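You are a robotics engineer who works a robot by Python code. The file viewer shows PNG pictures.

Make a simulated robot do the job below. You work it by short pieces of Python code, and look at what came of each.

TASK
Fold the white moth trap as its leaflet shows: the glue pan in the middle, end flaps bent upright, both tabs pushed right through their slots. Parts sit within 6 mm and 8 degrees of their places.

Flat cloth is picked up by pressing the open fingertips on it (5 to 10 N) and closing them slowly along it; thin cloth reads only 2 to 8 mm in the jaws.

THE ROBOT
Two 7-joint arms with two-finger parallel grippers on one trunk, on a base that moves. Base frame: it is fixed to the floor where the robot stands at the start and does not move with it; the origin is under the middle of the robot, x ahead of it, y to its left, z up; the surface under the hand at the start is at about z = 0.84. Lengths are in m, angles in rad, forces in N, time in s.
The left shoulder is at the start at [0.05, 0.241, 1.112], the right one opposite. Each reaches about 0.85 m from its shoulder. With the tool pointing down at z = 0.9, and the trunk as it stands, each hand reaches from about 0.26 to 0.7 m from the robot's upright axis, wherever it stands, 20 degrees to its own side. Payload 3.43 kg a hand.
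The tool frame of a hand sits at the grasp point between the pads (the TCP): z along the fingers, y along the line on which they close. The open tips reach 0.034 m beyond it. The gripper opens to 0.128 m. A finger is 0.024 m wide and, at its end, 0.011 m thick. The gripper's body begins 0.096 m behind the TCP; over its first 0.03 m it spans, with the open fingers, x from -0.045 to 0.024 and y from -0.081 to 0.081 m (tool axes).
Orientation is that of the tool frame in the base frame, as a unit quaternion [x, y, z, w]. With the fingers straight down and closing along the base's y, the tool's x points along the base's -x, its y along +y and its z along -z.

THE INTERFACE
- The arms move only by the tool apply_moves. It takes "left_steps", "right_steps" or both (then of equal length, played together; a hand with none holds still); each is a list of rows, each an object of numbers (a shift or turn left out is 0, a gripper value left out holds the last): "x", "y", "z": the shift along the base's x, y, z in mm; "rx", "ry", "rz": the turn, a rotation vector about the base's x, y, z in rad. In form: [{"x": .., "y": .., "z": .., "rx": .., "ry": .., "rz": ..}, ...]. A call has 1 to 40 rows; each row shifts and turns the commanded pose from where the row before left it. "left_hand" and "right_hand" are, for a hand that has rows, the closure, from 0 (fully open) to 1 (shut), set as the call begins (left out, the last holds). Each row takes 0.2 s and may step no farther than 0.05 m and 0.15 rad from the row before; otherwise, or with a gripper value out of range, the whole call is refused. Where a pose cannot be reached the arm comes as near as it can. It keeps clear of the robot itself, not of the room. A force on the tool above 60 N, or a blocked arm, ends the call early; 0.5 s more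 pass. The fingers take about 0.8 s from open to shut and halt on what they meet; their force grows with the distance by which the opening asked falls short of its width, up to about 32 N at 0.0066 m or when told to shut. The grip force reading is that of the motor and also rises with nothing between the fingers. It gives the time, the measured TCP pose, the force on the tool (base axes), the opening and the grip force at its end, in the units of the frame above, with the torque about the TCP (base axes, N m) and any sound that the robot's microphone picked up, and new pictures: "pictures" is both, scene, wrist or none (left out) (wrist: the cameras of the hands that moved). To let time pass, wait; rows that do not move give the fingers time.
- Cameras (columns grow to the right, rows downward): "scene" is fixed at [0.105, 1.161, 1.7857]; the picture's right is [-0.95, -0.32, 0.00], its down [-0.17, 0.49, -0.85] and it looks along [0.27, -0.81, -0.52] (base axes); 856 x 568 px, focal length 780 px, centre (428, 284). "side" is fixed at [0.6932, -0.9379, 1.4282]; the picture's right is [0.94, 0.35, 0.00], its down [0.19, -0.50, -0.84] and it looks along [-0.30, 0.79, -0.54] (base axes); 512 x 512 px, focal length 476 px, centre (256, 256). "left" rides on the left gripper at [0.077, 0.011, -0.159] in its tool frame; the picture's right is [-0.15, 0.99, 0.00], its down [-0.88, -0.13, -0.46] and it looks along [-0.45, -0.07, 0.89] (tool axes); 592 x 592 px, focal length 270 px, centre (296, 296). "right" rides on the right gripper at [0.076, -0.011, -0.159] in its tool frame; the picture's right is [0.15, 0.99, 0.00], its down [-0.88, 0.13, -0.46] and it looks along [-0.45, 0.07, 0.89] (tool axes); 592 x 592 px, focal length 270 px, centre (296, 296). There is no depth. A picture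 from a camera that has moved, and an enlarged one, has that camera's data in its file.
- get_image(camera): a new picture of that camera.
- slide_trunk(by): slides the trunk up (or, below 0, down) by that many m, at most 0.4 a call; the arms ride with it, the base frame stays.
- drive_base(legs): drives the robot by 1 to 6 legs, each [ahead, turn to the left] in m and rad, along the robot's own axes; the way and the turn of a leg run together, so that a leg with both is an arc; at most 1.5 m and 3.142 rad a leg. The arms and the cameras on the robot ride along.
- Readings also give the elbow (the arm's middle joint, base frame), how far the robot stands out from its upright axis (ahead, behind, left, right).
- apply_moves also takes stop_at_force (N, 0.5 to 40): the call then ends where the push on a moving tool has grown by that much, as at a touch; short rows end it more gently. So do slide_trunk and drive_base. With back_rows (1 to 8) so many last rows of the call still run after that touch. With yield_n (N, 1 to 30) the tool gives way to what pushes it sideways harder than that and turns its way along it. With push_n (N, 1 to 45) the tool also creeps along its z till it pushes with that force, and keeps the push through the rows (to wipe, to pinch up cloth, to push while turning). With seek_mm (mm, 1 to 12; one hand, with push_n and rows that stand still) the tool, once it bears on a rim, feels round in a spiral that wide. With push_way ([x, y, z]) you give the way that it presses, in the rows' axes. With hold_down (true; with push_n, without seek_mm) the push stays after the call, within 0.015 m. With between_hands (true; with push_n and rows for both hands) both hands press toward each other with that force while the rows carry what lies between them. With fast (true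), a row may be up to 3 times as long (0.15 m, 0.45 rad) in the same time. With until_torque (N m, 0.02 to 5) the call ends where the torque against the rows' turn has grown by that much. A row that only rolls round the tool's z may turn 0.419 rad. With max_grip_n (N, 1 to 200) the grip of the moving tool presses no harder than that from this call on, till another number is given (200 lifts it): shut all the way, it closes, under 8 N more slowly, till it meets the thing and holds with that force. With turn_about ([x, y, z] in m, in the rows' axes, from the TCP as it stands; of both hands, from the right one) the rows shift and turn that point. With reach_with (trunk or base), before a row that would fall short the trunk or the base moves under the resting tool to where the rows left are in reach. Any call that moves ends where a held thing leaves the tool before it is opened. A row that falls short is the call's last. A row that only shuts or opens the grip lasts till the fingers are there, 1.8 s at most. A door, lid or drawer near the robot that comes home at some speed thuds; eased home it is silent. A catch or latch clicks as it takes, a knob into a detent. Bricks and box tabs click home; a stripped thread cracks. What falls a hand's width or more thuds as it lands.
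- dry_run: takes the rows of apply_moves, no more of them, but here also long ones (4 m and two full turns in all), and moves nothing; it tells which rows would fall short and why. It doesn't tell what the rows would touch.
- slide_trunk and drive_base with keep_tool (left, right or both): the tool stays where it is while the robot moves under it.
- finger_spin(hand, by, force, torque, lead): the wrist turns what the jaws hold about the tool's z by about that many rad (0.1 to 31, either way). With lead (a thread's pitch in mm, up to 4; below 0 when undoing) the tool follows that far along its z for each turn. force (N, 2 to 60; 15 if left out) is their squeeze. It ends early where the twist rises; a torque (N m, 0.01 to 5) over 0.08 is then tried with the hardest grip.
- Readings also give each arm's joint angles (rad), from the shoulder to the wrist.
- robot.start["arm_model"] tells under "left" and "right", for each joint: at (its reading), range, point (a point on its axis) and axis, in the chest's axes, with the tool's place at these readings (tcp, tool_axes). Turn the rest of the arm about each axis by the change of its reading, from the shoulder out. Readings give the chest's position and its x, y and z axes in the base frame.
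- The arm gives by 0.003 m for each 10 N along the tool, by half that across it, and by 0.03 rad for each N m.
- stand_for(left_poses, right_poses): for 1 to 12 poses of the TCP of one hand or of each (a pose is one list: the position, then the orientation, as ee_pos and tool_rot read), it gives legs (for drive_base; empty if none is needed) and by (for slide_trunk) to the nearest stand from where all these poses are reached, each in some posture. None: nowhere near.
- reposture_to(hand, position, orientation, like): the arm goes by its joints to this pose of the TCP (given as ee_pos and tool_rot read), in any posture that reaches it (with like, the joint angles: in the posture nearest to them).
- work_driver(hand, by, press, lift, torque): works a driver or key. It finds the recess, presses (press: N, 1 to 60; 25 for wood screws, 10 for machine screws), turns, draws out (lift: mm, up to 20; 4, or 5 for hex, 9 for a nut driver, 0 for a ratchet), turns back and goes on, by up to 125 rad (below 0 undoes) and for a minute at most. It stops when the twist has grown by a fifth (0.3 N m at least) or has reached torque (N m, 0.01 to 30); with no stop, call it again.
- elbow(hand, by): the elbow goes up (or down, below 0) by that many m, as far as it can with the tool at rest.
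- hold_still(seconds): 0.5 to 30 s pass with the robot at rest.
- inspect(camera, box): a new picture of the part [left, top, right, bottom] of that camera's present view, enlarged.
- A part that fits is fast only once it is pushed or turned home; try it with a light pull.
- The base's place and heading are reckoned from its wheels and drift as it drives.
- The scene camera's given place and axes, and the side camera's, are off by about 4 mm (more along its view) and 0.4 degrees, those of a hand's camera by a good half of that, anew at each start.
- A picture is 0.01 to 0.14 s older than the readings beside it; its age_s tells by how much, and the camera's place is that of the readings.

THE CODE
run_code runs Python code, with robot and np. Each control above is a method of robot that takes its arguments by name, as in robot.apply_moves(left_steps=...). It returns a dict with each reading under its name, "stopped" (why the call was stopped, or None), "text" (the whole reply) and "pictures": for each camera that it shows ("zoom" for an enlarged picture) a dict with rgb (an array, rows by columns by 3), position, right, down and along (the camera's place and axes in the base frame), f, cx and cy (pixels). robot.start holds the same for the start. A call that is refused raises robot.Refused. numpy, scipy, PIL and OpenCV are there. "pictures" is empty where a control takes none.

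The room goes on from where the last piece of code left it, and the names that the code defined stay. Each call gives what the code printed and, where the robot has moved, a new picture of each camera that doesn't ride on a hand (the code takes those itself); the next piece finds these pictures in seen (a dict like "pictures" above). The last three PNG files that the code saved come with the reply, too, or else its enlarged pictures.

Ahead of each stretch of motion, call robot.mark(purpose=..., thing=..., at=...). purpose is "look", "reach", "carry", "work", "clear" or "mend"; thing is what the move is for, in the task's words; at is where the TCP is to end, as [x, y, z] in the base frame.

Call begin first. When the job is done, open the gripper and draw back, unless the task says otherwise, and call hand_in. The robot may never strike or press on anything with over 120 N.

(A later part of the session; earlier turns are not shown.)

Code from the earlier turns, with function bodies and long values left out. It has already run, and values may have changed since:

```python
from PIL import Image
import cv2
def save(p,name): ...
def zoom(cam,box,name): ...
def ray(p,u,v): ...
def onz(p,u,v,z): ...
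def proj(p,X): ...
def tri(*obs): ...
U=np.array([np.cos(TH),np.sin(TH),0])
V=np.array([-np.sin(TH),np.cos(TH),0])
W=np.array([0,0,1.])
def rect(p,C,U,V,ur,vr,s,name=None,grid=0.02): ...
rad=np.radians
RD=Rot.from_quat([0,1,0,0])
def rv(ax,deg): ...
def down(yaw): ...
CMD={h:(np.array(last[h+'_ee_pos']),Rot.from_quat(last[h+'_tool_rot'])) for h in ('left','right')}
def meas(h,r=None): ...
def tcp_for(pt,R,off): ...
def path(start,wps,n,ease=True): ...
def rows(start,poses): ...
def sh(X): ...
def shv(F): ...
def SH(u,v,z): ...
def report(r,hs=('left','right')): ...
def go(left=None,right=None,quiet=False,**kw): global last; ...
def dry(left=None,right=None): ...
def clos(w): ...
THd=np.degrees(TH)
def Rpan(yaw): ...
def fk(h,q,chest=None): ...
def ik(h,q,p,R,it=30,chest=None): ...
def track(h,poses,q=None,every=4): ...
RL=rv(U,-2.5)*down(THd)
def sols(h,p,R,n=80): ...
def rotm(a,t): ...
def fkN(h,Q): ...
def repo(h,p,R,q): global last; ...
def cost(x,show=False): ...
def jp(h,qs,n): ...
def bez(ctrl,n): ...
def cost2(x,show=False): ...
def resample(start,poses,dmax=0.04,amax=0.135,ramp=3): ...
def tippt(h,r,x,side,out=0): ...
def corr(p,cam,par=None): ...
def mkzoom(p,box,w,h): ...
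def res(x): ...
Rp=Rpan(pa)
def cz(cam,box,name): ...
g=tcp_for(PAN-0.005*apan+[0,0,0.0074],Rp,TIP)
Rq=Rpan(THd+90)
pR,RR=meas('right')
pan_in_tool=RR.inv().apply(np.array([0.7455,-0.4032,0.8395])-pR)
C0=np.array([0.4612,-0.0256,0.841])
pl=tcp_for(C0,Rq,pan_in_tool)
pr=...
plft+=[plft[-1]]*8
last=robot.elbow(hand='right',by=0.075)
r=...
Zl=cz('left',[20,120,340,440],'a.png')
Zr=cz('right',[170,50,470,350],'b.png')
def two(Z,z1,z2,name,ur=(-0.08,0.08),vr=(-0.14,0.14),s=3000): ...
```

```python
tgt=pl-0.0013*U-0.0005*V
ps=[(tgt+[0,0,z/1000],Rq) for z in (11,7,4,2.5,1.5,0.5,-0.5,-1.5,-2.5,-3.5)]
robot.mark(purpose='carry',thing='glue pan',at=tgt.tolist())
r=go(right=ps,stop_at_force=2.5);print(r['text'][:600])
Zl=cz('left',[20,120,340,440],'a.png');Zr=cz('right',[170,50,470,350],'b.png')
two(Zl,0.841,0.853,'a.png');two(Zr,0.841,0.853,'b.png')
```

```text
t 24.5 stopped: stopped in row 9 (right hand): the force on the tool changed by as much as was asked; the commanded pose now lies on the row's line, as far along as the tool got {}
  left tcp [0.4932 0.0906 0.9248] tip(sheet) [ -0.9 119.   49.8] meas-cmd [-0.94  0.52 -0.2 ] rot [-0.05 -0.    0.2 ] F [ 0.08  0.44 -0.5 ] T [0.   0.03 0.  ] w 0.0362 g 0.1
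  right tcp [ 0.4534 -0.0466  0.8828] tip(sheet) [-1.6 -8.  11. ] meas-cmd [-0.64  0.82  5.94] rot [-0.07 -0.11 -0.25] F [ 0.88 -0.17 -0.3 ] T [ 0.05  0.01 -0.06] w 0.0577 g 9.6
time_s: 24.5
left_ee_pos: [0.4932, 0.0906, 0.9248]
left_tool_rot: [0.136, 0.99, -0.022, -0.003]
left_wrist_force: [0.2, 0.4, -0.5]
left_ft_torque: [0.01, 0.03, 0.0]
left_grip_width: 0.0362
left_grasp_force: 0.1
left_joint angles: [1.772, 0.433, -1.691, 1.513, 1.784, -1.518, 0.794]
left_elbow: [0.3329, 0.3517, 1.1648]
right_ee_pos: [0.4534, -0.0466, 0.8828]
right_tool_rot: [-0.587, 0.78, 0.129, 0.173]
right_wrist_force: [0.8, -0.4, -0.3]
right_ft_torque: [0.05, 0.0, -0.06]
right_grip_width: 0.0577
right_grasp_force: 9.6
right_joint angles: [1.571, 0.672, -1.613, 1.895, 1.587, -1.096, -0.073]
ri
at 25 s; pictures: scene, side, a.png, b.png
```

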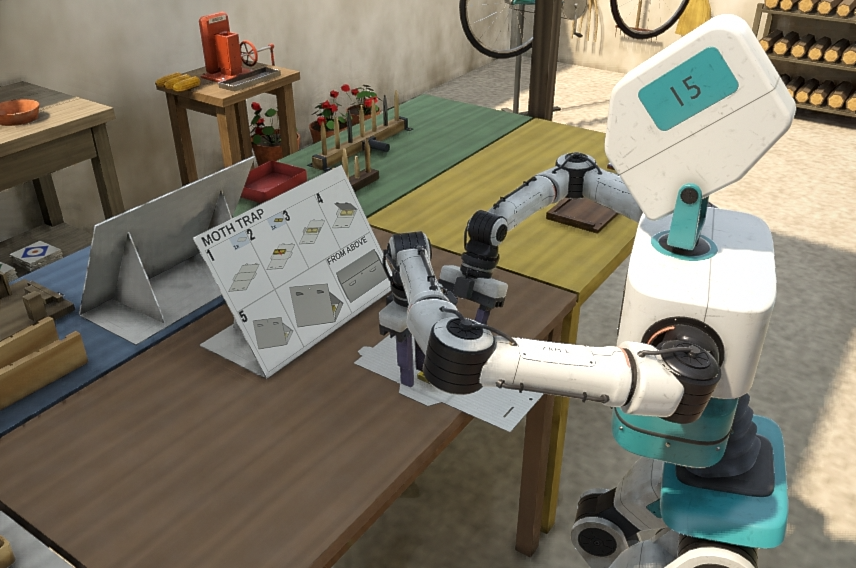

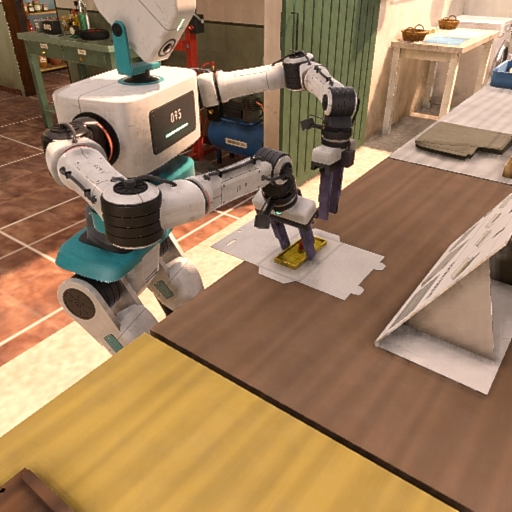

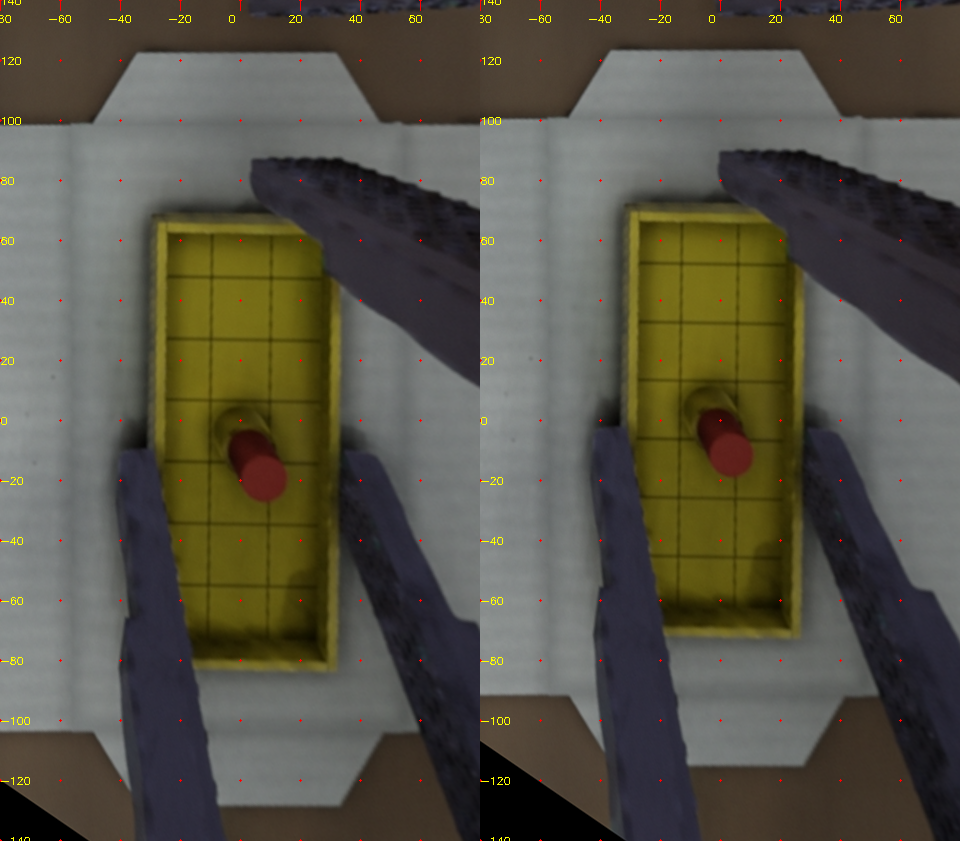

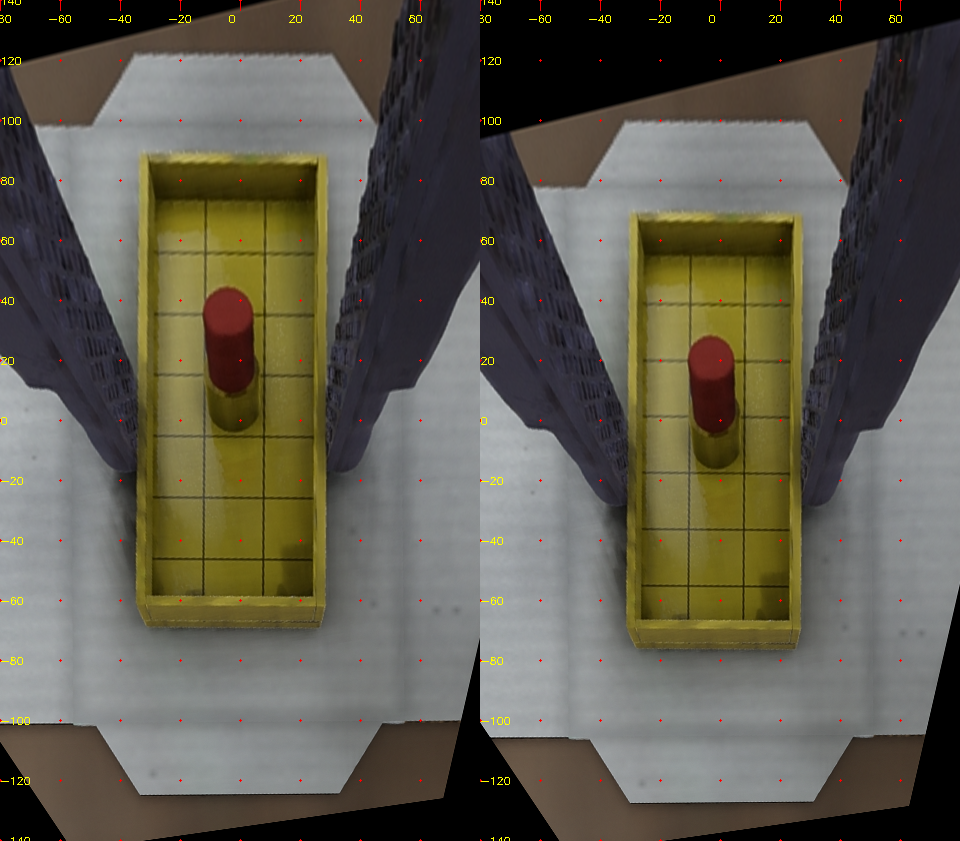

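```python
CMD['right']=(np.r_[tgt[:2],meas('right')[0][2]],Rq)
HEEL=[0.012,0,0.034]
RH=rv(W,THd+90)*rv([0,1,0],-33)*RD
hp=tcp_for(SH(-1.2,-32,2),RH,HEEL)
robot.mark(purpose='reach',thing='moth trap floor (hold down)',at=hp.tolist())
r=go(right=[CMD['right']]*3+path(CMD['right'],[(hp,RH)],4),right_hand=clos(0.078),max_grip_n=200)
robot.mark(purpose='work',thing='moth trap floor (hold down)',at=hp.tolist())
r=go(right=[CMD['right']]*4,push_n=18,push_way=[0,0,-1],hold_down=True);print(r['text'])
p,R=meas('right');print(sh(p+R.apply(HEEL)))
Zl=cz('left',[20,120,340,440],'a.png');two(Zl,0.841,0.853,'a.png')
```

```text
t 26.6 stopped: None {}
  left tcp [0.4931 0.0906 0.925 ] tip(sheet) [ -1. 119.  50.] meas-cmd [-1.04  0.49  0.  ] rot [-0.05 -0.    0.2 ] F [-0.62 -0.38  0.7 ] T [-0.02 -0.01 -0.02] w 0.0362 g 0.2
  right tcp [ 0.4497 -0.0642  0.8776] tip(sheet) [ -0.5 -21.9   8. ] meas-cmd [ 0.68  0.18 -0.45] rot [-0.21 -0.23  0.19] F [0.33 0.3  1.4 ] T [-0.01  0.05  0.04] w 0.0777 g 0.0
t 27.6 stopped: None {}
  left tcp [0.4923 0.09   0.9249] tip(sheet) [ -1.7 118.4  49.9] meas-cmd [-1.64 -0.3  -0.1 ] rot [0.3  0.05 0.33] F [-0.8  -0.85 -0.1 ] T [ 0.03 -0.   -0.02] w 0.0362 g 0.2
  right tcp [ 0.449  -0.0649  0.8765] tip(sheet) [ -1.  -22.3   7.2] meas-cmd [ 0.19 -0.68 -1.55] rot [ 0.6  -0.11  0.2 ] F [-1.19 -3.87 17.9 ] T [0.01 0.25 0.03] w 0.0777 g 0.0
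time_s: 27.6
left_ee_pos: [0.4923, 0.09, 0.9249]
left_tool_rot: [0.135, 0.991, -0.019, -0.003]
left_wrist_force: [-1.0, -0.6, -0.1]
left_mean force: [-0.18, 0.08, -0.17]
left_ft_torque: [0.03, -0.01, -0.02]
left_grip_width: 0.0362
left_grasp_force: 0.2
left_joint angles: [1.772, 0.433, -1.691, 1.515, 1.784, -1.517, 0.794]
left_elbow: [0.3329, 0.3517, 1.1648]
right_ee_pos: [0.449, -0.0649, 0.8765]
right_tool_rot: [-0.579, 0.763, 0.174, 0.231]
right_wrist_force: [-2.2, -3.4, 17.9]
right_mean force: [-1.41, -2.04, 12.63]
right_still pressing with: 18
right_ft_torque: [0.08, 0.24, 0.03]
right_grip_width: 0.0777
right_grasp_force: 0.0
right_joint angles: [1.48, 0.824, -1.581, 1.97, 1.585, -0.949, -0.183]
right_elbow: [0.2736, -0.4547, 1.0897]
right joints allow a turn about the tool's z of: [3.142, -2.793]
trunk travel left (down, up): [-0.28, 0.121]
robot x, y, heading: [-0.0018, -0.0016, -0.005]
stands out: [0.541, 0.28, 0.417, 0.514]
chest position: [-0.001, -0.0001, 1.1087]
chest axes: [[1.0, -0.0001, 0.0015], [0.0001, 1.0, 0.0002], [-0.0015, -0.0002, 1.0]]
[ -1.  -32.3   0.5]
at 28 s; pictures: scene, side, a.png
```

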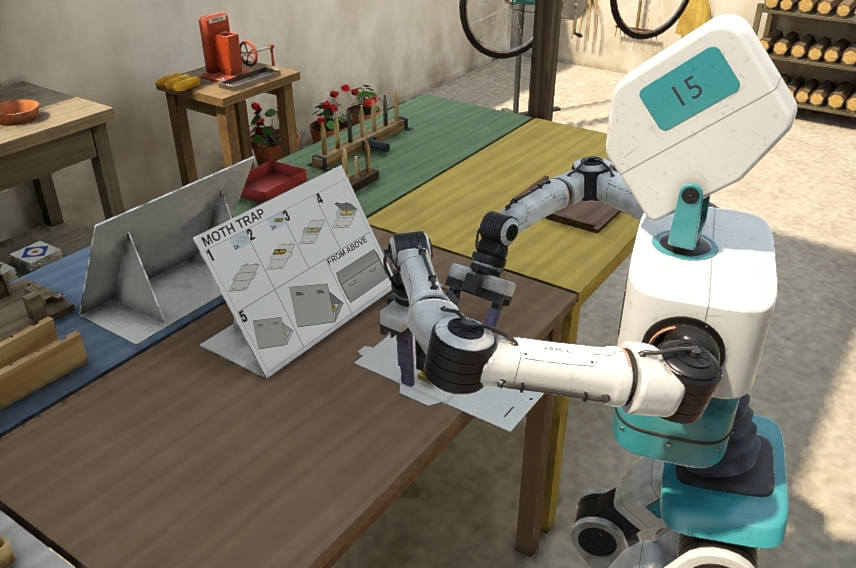

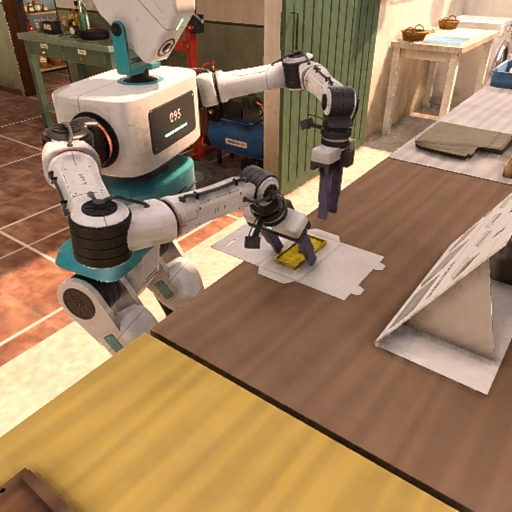

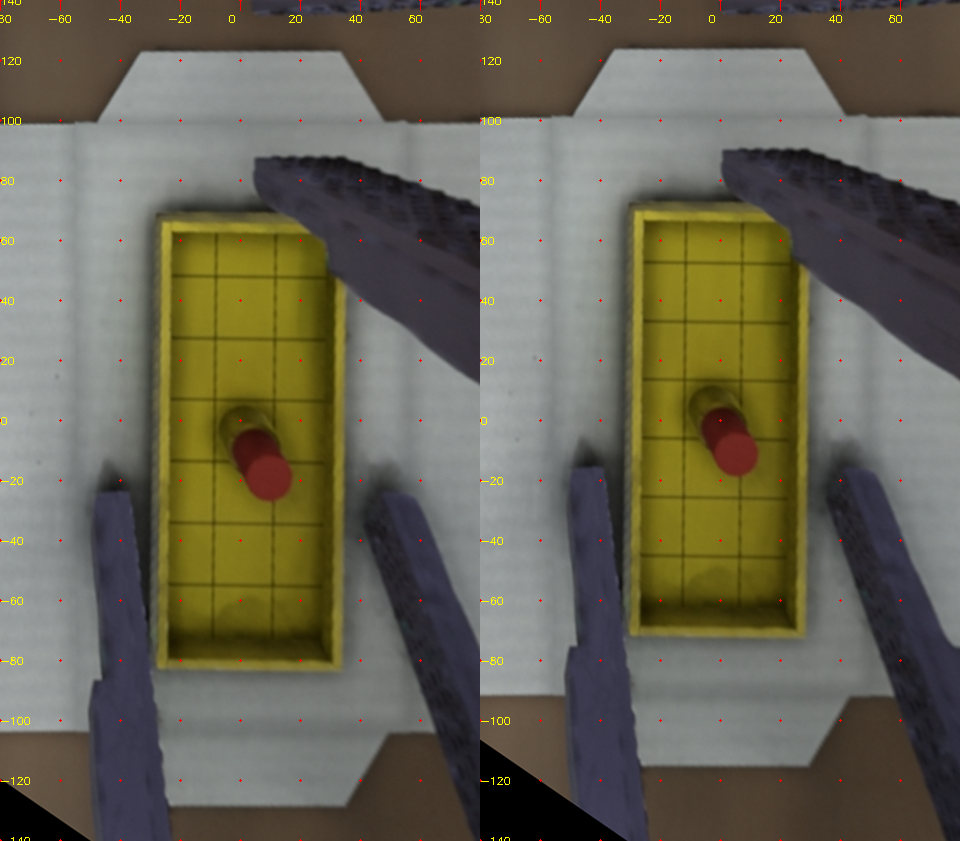

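```python
wL=0.0362;PADL=np.array([0,wL/2,0.034])
def padL(u,v,z,R=None): R=R or RL; return (tcp_for(SH(u,v,z),R,PADL),R)
def pt(h,off): p,R=meas(h);return sh(p+R.apply(off))
robot.mark(purpose='reach',thing='left end flap',at=padL(0,127,-0.5)[0].tolist())
r=go(left=path(CMD['left'],[padL(1,127.5,20),padL(1,127.5,2.5)],6));print(pt('left',PADL))
r=go(left=[CMD['left']]*5,push_n=3,push_way=[0,0,-1]);print(pt('left',PADL));print(r['text'])
Zl=cz('left',[220,190,400,370],'a.png');Zr=cz('right',[230,260,350,380],'b.png');Zs=cz('scene',[380,365,455,415],'c.png')
```

```text
t 29.5 stopped: None {}
  left tcp [0.4925 0.0809 0.8793] tip(sheet) [  1.1 109.6   4.3] meas-cmd [0.03 0.1  1.04] rot [ 0.09 -0.1   0.22] F [ 0.45  0.23 -0.1 ] T [-0.01 -0.    0.04] w 0.0362 g 0.1
  right tcp [ 0.4491 -0.0648  0.8765] tip(sheet) [ -1.  -22.2   7.2] meas-cmd [0.07 0.12 0.  ] rot [ 0.52 -0.09  0.37] F [-1.01 -2.68 17.8 ] T [0.01 0.26 0.03] w 0.0777 g 0.0
[  1.  127.7   3.6]
t 30.7 stopped: None {}
  left tcp [0.4932 0.0816 0.8754] tip(sheet) [  1.6 110.5   0.4] meas-cmd [ 0.52  0.96 -2.86] rot [ 0.2  -0.09  0.09] F [-0.82 -0.03  4.1 ] T [ 0.02  0.03 -0.03] w 0.0362 g 0.0
  right tcp [ 0.4491 -0.0648  0.8765] tip(sheet) [ -1.  -22.3   7.1] meas-cmd [0.07 0.12 0.  ] rot [0.43 0.02 0.24] F [-1.65 -2.96 17.2 ] T [0.01 0.27 0.02] w 0.0777 g 0.1
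[  1.5 128.6  -0.3]
time_s: 30.7
left_ee_pos: [0.4932, 0.0816, 0.8754]
left_tool_rot: [0.137, 0.99, -0.02, -0.002]
left_wrist_force: [-0.8, 0.2, 4.1]
left_mean force: [-0.17, -0.12, 1.08]
left_ft_torque: [0.03, 0.02, -0.03]
left_grip_width: 0.0362
left_grasp_force: 0.0
left_joint angles: [1.682, 0.412, -1.723, 1.513, 1.709, -1.44, 0.813]
left_elbow: [0.3416, 0.3476, 1.1382]
right_ee_pos: [0.4491, -0.0648, 0.8765]
right_tool_rot: [-0.579, 0.763, 0.174, 0.229]
right_wrist_force: [-2.4, -2.4, 17.2]
right_mean force: [-1.97, -3.19, 17.02]
right_still pressing with: 18
right_ft_torque: [0.08, 0.26, 0.02]
right_grip_width: 0.0777
right_grasp_force: 0.1
right_joint angles: [1.48, 0.824, -1.581, 1.969, 1.587, -0.949, -0.185]
right_elbow: [0.2736, -0.4547, 1.0897]
left joints allow a turn about the tool's z of: [3.665, -2.443]
trunk travel left (down, up): [-0.28, 0.121]
robot x, y, heading: [-0.0018, -0.0016, -0.005]
stands out: [0.542, 0.28, 0.411, 0.514]
chest position: [-0.0012, -0.0001, 1.1087]
chest axes: [[1.0, 0.0, 0.0018], [0.0, 1.0, 0.0002], [-0.0018, -0.0002, 1.0]]
at 31 s; pictures: scene, side, a.png, b.png, c.png
```

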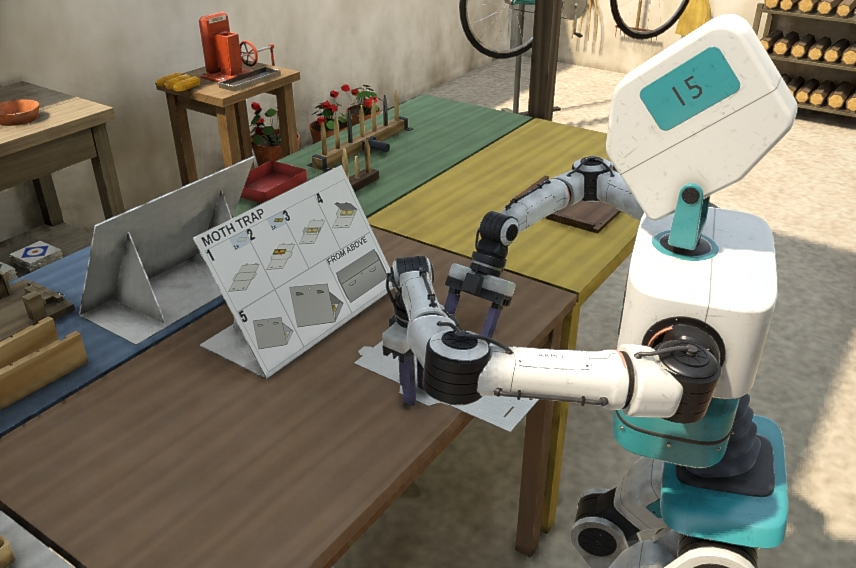

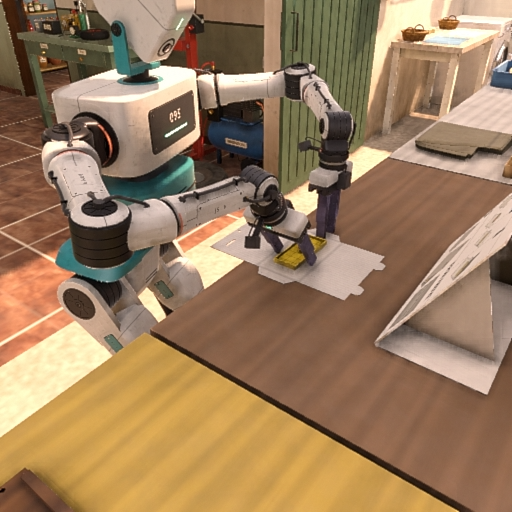

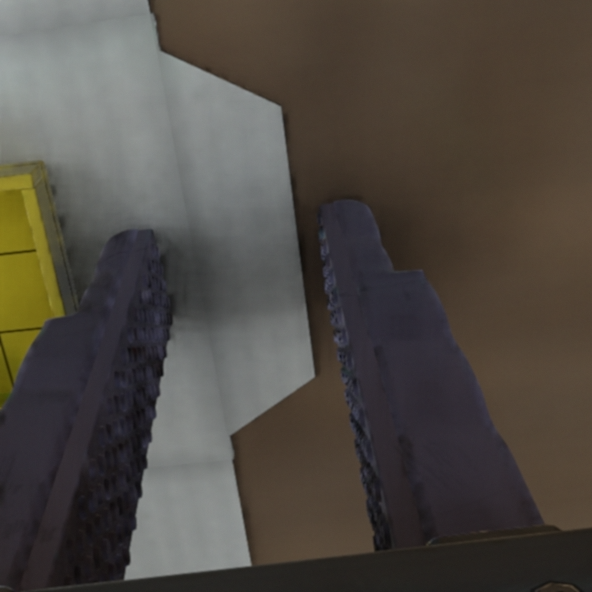

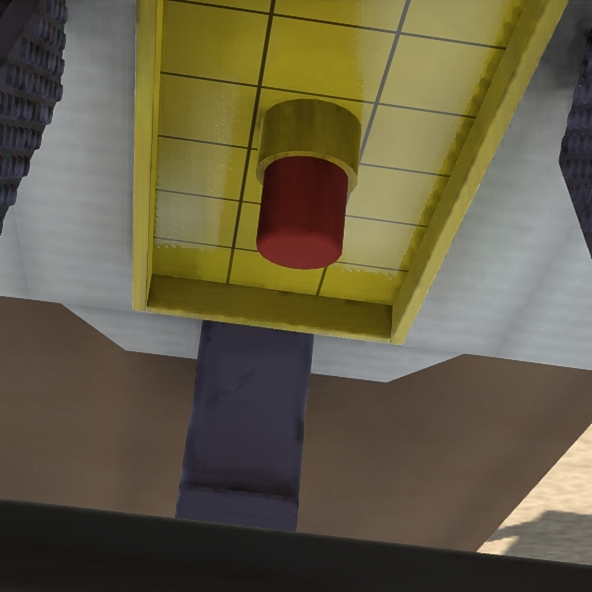

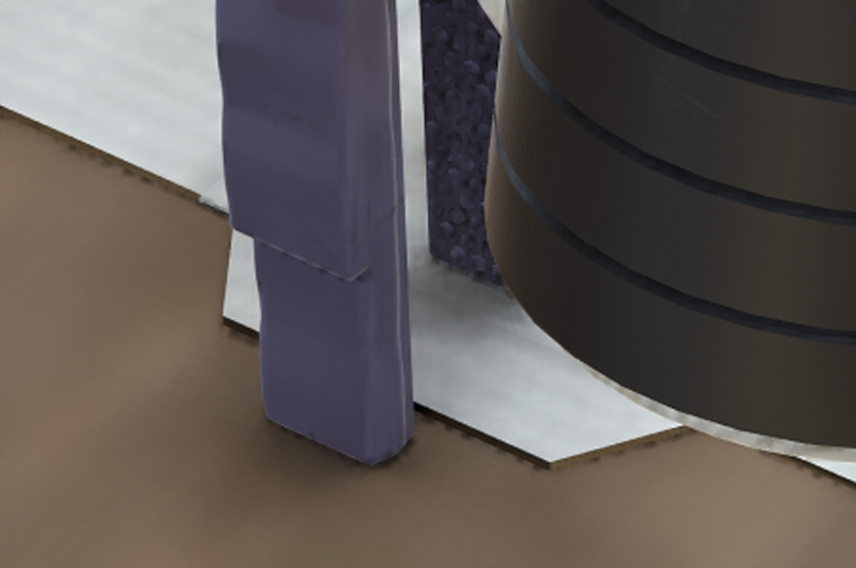

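```python
robot.mark(purpose='work',thing='left end flap',at=padL(1,90,20)[0].tolist())
r=go(left=[CMD['left']]*6,push_n=8,push_way=(-V).tolist());c=pt('left',PADL);print(c)
def arc_off(th,L=24.8,R=7,a0=-2):
    a=rad(th+a0);b=rad(a0)
    return np.array([(L-0.23*R)*(np.cos(a)-np.cos(b)),(L-0.35*R)*(np.sin(a)-np.sin(b))])
if 121<c[1]<126 and shv(r['left_wrist_force'])[1]>5:
    B0=CMD['left'];dz0=max(0,r['left_wrist_force'][2])*0.3+0.4;cL=c
    def arcL(th,R=7):
        o=arc_off(th);a=rad(th-2);o=o-(R-7)*np.array([0.23*np.cos(a),0.35*np.sin(a)])
        return (B0[0]+(o[0]*V+(o[1]+dz0)*W)/1000,B0[1])
    r=go(left=[arcL(t) for t in (2,8,16,24,32,40)]);print(pt('left',PADL))
Zl=cz('left',[220,190,400,370],'a.png');Zr=cz('right',[230,260,350,380],'b.png');Zs=cz('scene',[380,365,455,415],'c.png')
```

```text
t 32.1 stopped: None {}
  left tcp [0.4923 0.078  0.8744] tip(sheet) [  1.7 106.9  -0.6] meas-cmd [ 0.12 -3.71 -1.  ] rot [ 0.43 -0.05  0.44] F [0.3  6.63 5.9 ] T [ 0.13 -0.01  0.  ] w 0.0362 g 0.1
  right tcp [ 0.4491 -0.0647  0.8765] tip(sheet) [ -1.1 -22.2   7.1] meas-cmd [0.04 0.22 0.  ] rot [0.43 0.02 0.24] F [-0.35 -4.99 17.5 ] T [0.02 0.25 0.02] w 0.0777 g 0.0
[  1.5 125.   -1.2]
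t 34.2 stopped: None {}
  left tcp [0.4885 0.0698 0.8897] tip(sheet) [ 0.3 97.8 14.7] meas-cmd [-1.42 -4.02 -1.41] rot [ 0.1  -0.21  0.2 ] F [-0.56  0.15  0.5 ] T [-0.02  0.03  0.01] w 0.0364 g 0.0
  right tcp [ 0.4492 -0.0647  0.8765] tip(sheet) [ -1.  -22.2   7.1] meas-cmd [0.14 0.25 0.  ] rot [0.43 0.02 0.24] F [-1.08 -2.8  17.6 ] T [0.06 0.2  0.03] w 0.0777 g 0.1
[  0.3 115.9  14. ]
at 34 s; pictures: scene, side, a.png, b.png, c.png
```

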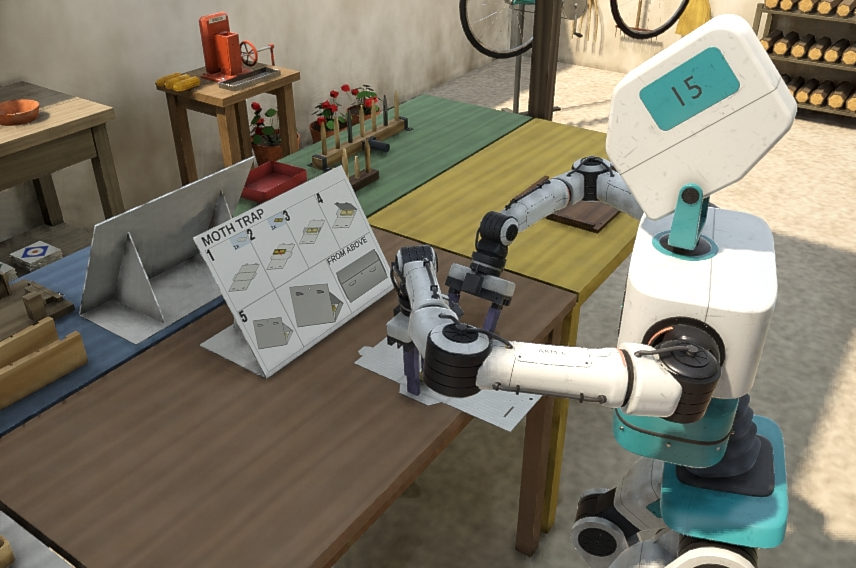

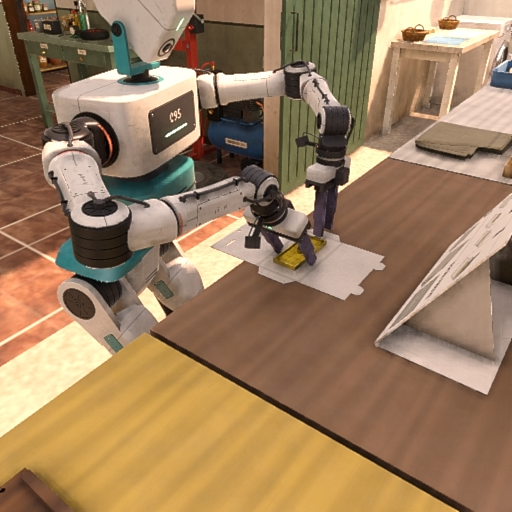

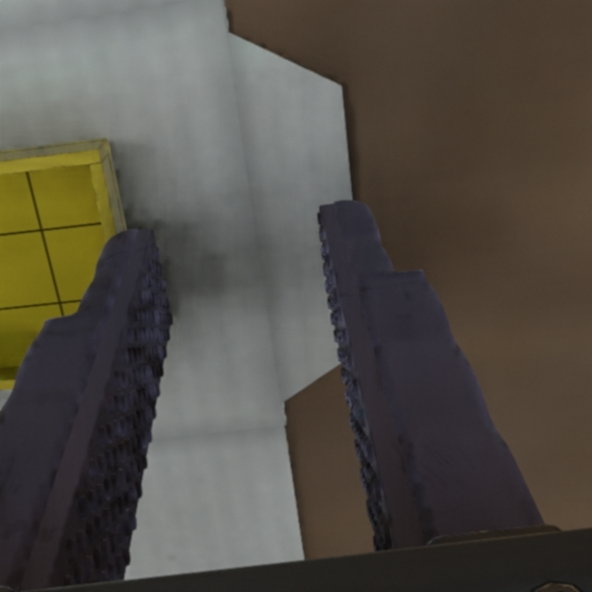

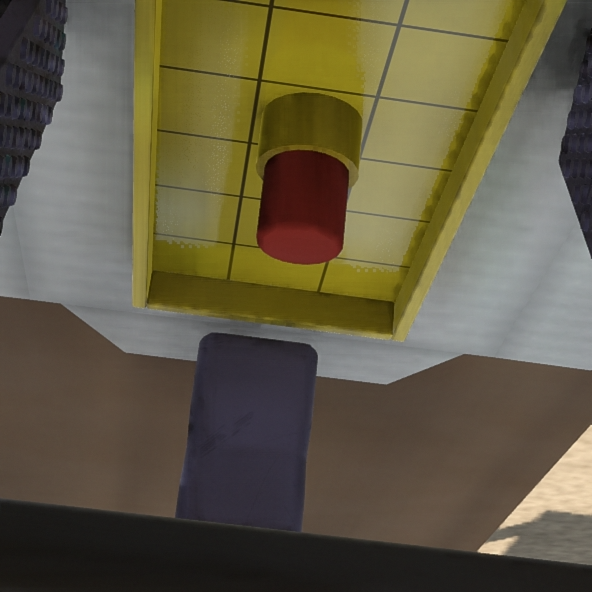

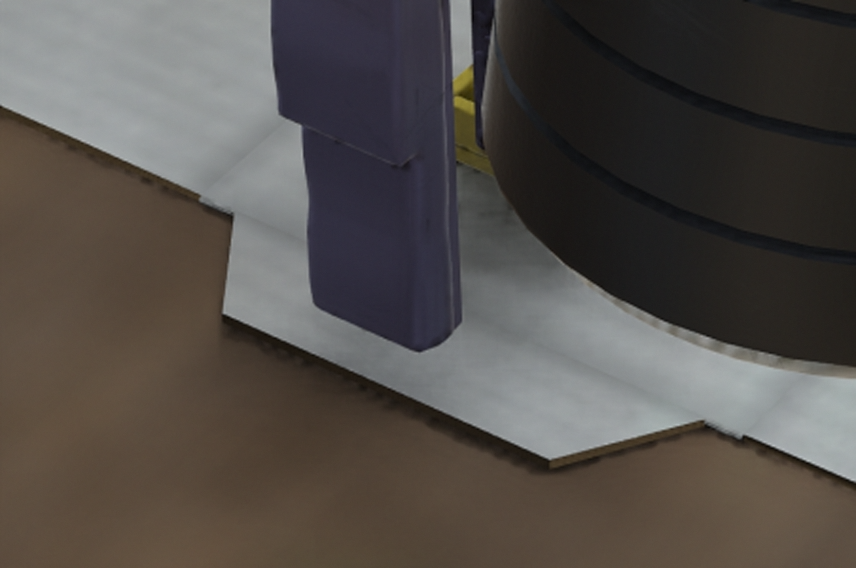

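```python
CMD['left']=(meas('left')[0],RL)
wL=0.028;PADL=np.array([0,wL/2,0.034]);RL=rv(U,-3.2)*down(THd)
robot.mark(purpose='mend',thing='left end flap',at=padL(0,124,-0.5)[0].tolist())
r=go(left=[padL(0,121,13),padL(0,126,9),padL(0,127,4),padL(0,127,0.5),padL(0,126.5,-1.2),padL(0,125,-1.3),padL(0,123.5,-1.3)]+[padL(0,122,-1.3)]*4,left_hand=clos(wL))
print(pt('left',PADL),shv(r['left_mean force']))
ims=[]
def snap(box=[385,375,445,415]):
    Z=robot.inspect(camera='scene',box=box)['pictures']['zoom'];ims.append(Z['rgb']);return corr(Z,'scene')
snap()
for z in (1.5,4):
    r=go(left=[padL(0,122-(25-np.sqrt(625-z*z)),z)]*4,quiet=True);print(z,pt('left',PADL),shv(r['left_mean force']),shv(r['right_mean force']));snap()
for im,n in zip(ims,'abc'): Image.fromarray(im).save(n+'.png')
```

```text
t 36.5 stopped: None {}
  left tcp [0.4922 0.0817 0.8745] tip(sheet) [  0.6 110.   -0.5] meas-cmd [0.53 1.77 0.07] rot [ 0.43 -0.03  0.2 ] F [0.02 2.5  3.3 ] T [ 0.11  0.01 -0.01] w 0.0284 g 0.4
  right tcp [ 0.4492 -0.0646  0.8765] tip(sheet) [ -1.  -22.1   7.1] meas-cmd [0.11 0.34 0.  ] rot [0.43 0.02 0.24] F [-0.82 -2.62 16.9 ] T [0.02 0.29 0.06] w 0.0777 g 0.0
[  0.5 124.   -1.1] [-0.03  2.56  3.36]
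1.5 [  0.2 123.7  -0.7] [-0.35  2.59 -0.28] [-0.69 -3.47 17.47]
4 [  1.  122.2   3.9] [-0.1  -0.13  0.15] [-0.95 -2.88 17.07]
at 38 s; pictures: scene, side, a.png, b.png, c.png
```

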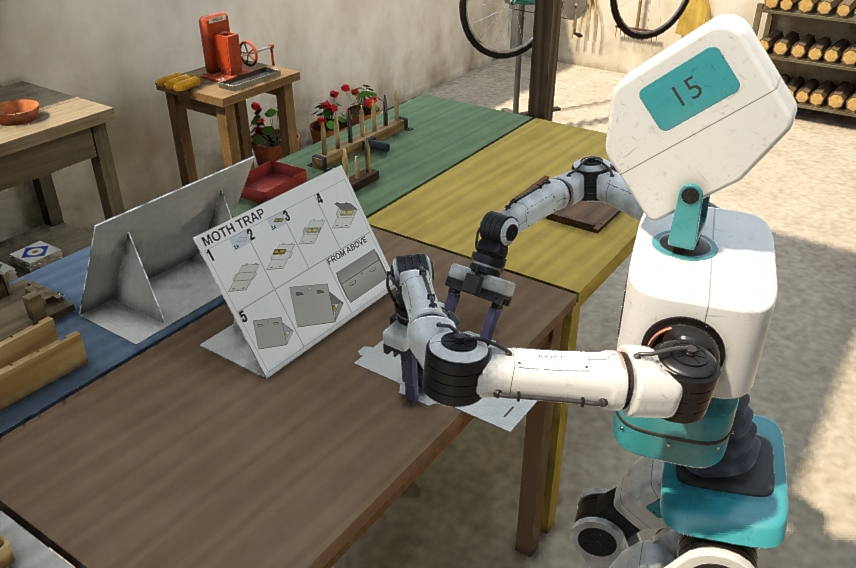

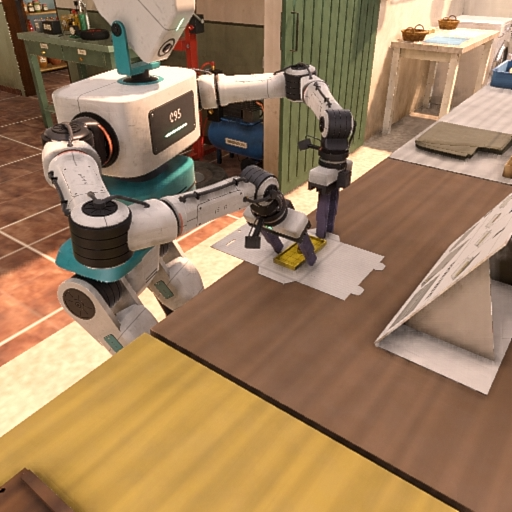

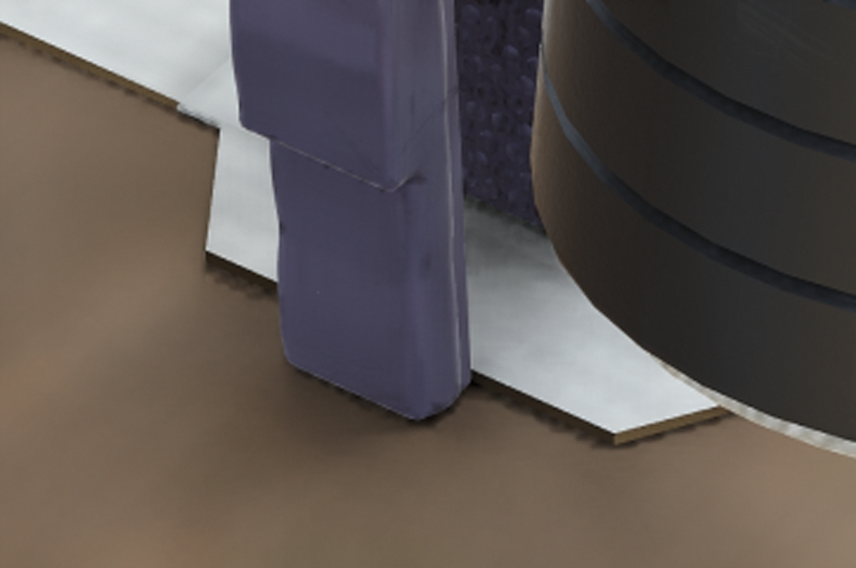

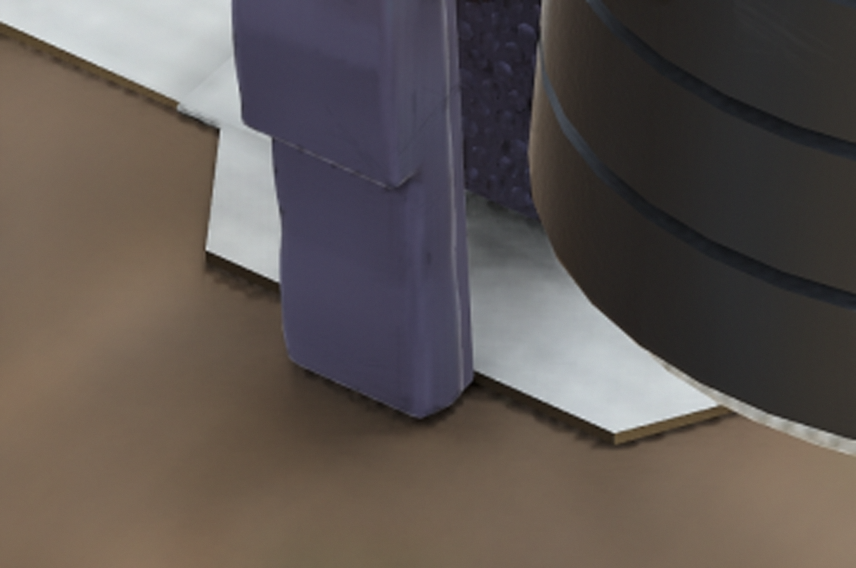

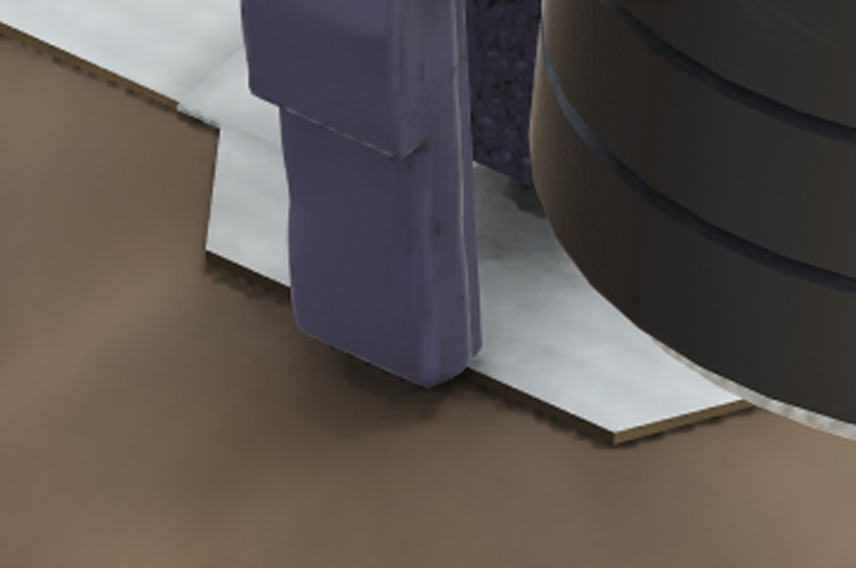

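```python
robot.mark(purpose='mend',thing='left end flap',at=padL(0,124,-0.5)[0].tolist())
r=go(left=[padL(0,125,4),padL(0,127,3),padL(0,127,0.5),padL(0,126.5,-1.2),padL(0,124,-1.3),padL(0,121.5,-1.0),padL(0,119.5,-0.6)]+[padL(0,118.5,-0.3)]*3)
print(pt('left',PADL),shv(r['left_mean force']))
ims=[];snap()
vb=118.5
for z in (3,6):
    if shv(r['left_mean force'])[1]<3:break
    r=go(left=[padL(0,vb-(25-np.sqrt(625-z*z)),z)]*3,quiet=True);print(z,pt('left',PADL),shv(r['left_mean force']),shv(r['right_mean force']),r['left_grip_width']);snap()
for im,n in zip(ims,'abc'): Image.fromarray(im).save(n+'.png')
```

```text
t 40.4 stopped: None {}
  left tcp [0.4929 0.0803 0.8754] tip(sheet) [  1.6 109.1   0.4] meas-cmd [ 1.58  4.11 -0.03] rot [0.77 0.02 0.56] F [-0.33  7.39  2.4 ] T [ 0.2   0.03 -0.06] w 0.029 g 2.7
  right tcp [ 0.4493 -0.0645  0.8765] tip(sheet) [ -0.9 -21.9   7.1] meas-cmd [0.18 0.47 0.  ] rot [0.43 0.02 0.24] F [-0.74 -4.37 17.6 ] T [0.05 0.24 0.09] w 0.0777 g 0.0
[  1.4 123.1  -0.2] [-0.48  7.19  2.2 ]
3 [ -0.8 123.3   1.3] [ 0.93  7.45 -0.47] [-1.26 -4.23 17.17] 0.0298
6 [  0.4 121.7   4.4] [ 1.95  6.85 -0.65] [-0.88 -4.25 18.01] 0.0293
at 42 s; pictures: scene, side, a.png, b.png, c.png
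```

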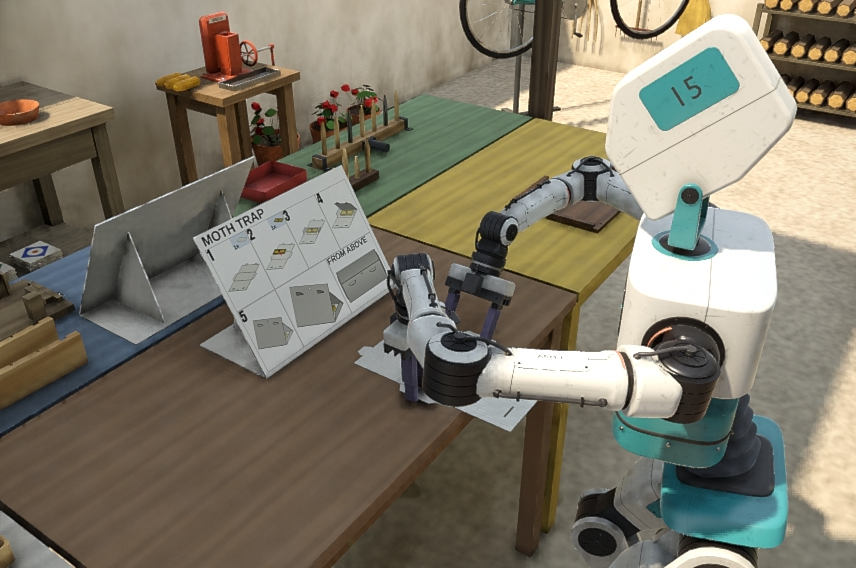

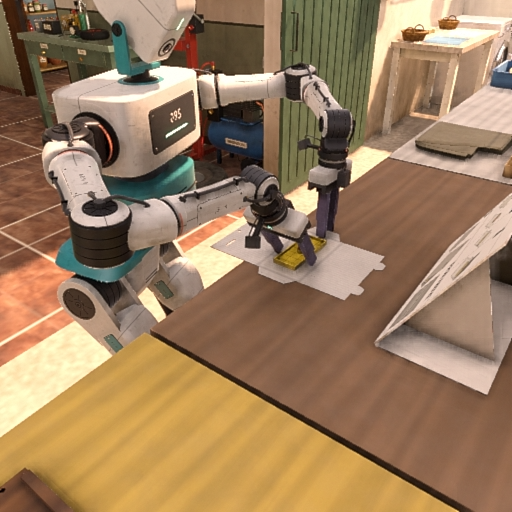

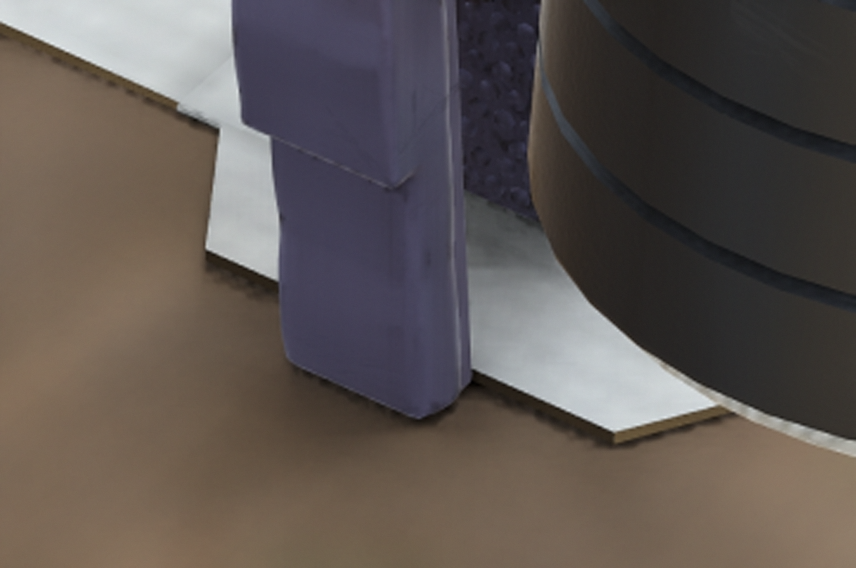

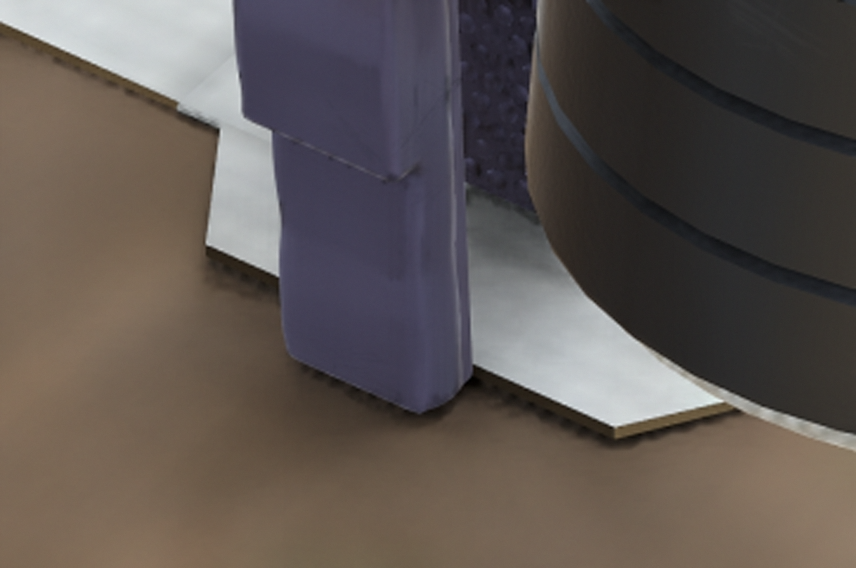

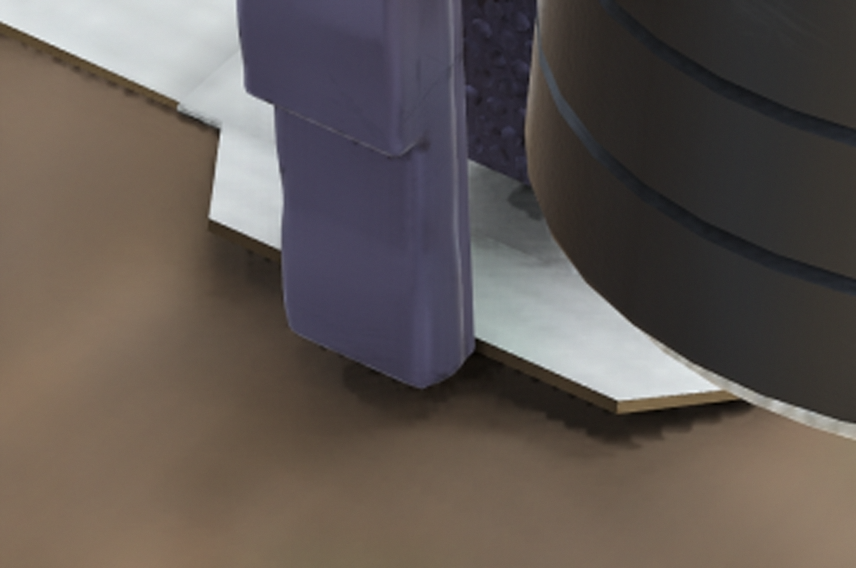

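```python
robot.mark(purpose='work',thing='left end flap',at=padL(0,92,20)[0].tolist())
HV,HZ=98.3,0.3
def state():
    c=pt('left',PADL);F=shv(last.get('left_mean force',last['left_wrist_force']))
    a=np.arctan2(c[2]-HZ,c[1]-HV);L=np.hypot(c[2]-HZ,c[1]-HV)
    R=F[1]*np.cos(a)+F[2]*np.sin(a);T=F[1]*np.sin(a)-F[2]*np.cos(a)
    print('ang %.1f L %.1f R %.1f T %.1f'%(np.degrees(a),L,R,T),c,F,shv(last['right_wrist_force']),last['left_grip_width']);return np.degrees(a),R,T
rc,ac=20.3,16;ims=[];rn=19.2
for an in (32,48,64):
    ps=[padL(0.5,HV+(rc+(rn-rc)*s)*np.cos(rad(ac+(an-ac)*s)),HZ+(rc+(rn-rc)*s)*np.sin(rad(ac+(an-ac)*s))) for s in (.33,.67,1)]
    r=go(left=ps+[ps[-1]]*2,quiet=True);rc,ac=rn,an
    a,R,T=state();snap([385,370,445,410])
    if R<2: break
    rn=rc-np.clip((9-R)*0.4,-1.2,1.2)
for im,n in zip(ims,'abc'): Image.fromarray(im).save(n+'.png')
```

```text
ang 27.7 L 18.7 R 0.4 T -0.0 [ -0.1 114.9   9. ] [0.17 0.33 0.22] [ 0.08 -1.74 18.7 ] 0.0282
at 43 s; pictures: scene, side, a.png
```

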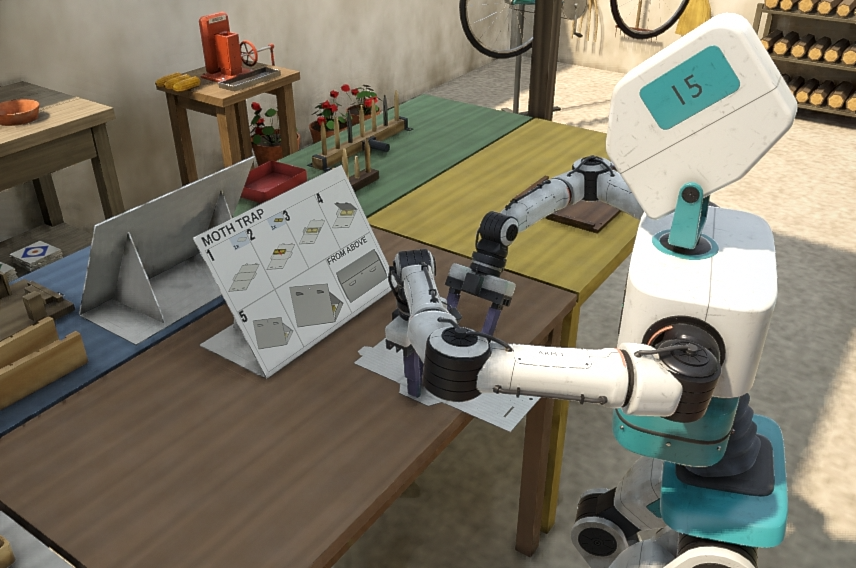

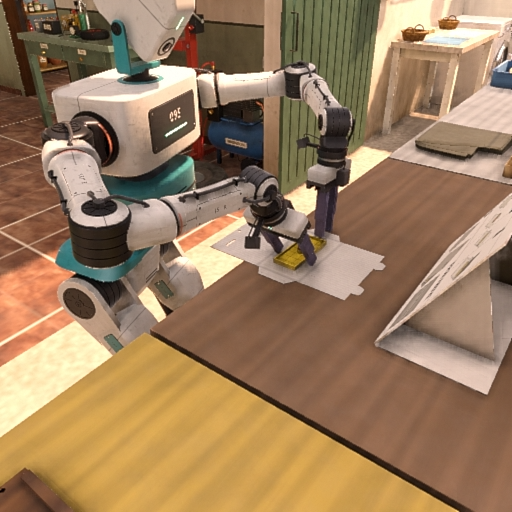

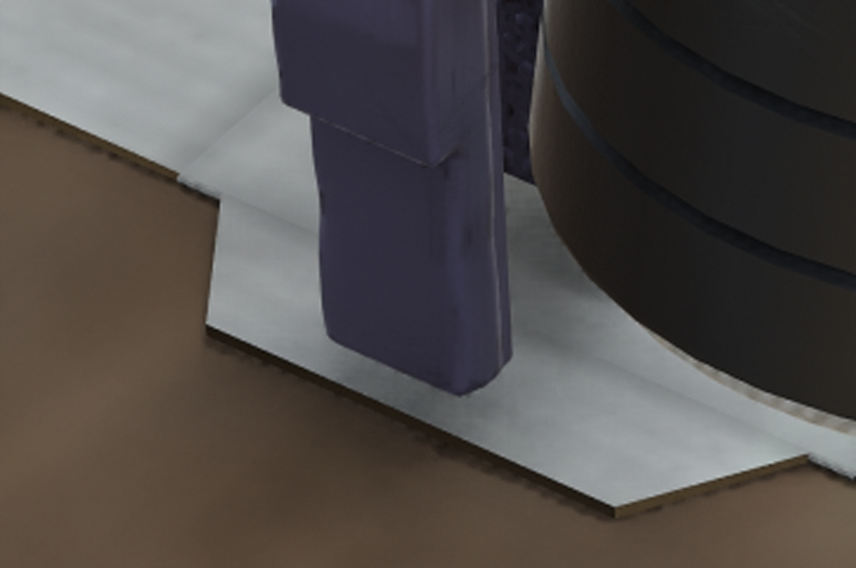

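```python
Zs=cz('scene',[480,280,856,530],'a.png');Zd_=cz('side',[50,110,290,350],'b.png');Zl=corr(robot.get_image(camera='left')['pictures']['left'],'left')
def draw(Z,polys,name):
    im=Z['rgb'].copy()
    for P,col in polys:
        q=np.array([proj(Z,x) for x in P]).round().astype(np.int32);cv2.polylines(im,[q],False,col,1,cv2.LINE_AA)
    Image.fromarray(im).save(name)
polys=[([SH(-128,100,0),SH(-266,100,0),SH(-266,-100,0),SH(-128,-100,0)],(255,0,0))]
for z in (0.84,0.92): polys.append(([np.array([x,y,z]) for x,y in [(-.12,.13),(.14,.13),(.14,-.13),(-.12,-.13),(-.12,.13)]],(255,255,0)))
draw(Zs,polys,'a.png');draw(Zd_,polys,'b.png')
rect(Zl,np.r_[C0[:2],0.8405],U,V,(-0.2,0.1),(-0.14,0.2),2500,'c.png');
```

```text
at 43 s; pictures: a.png, b.png, c.png
```

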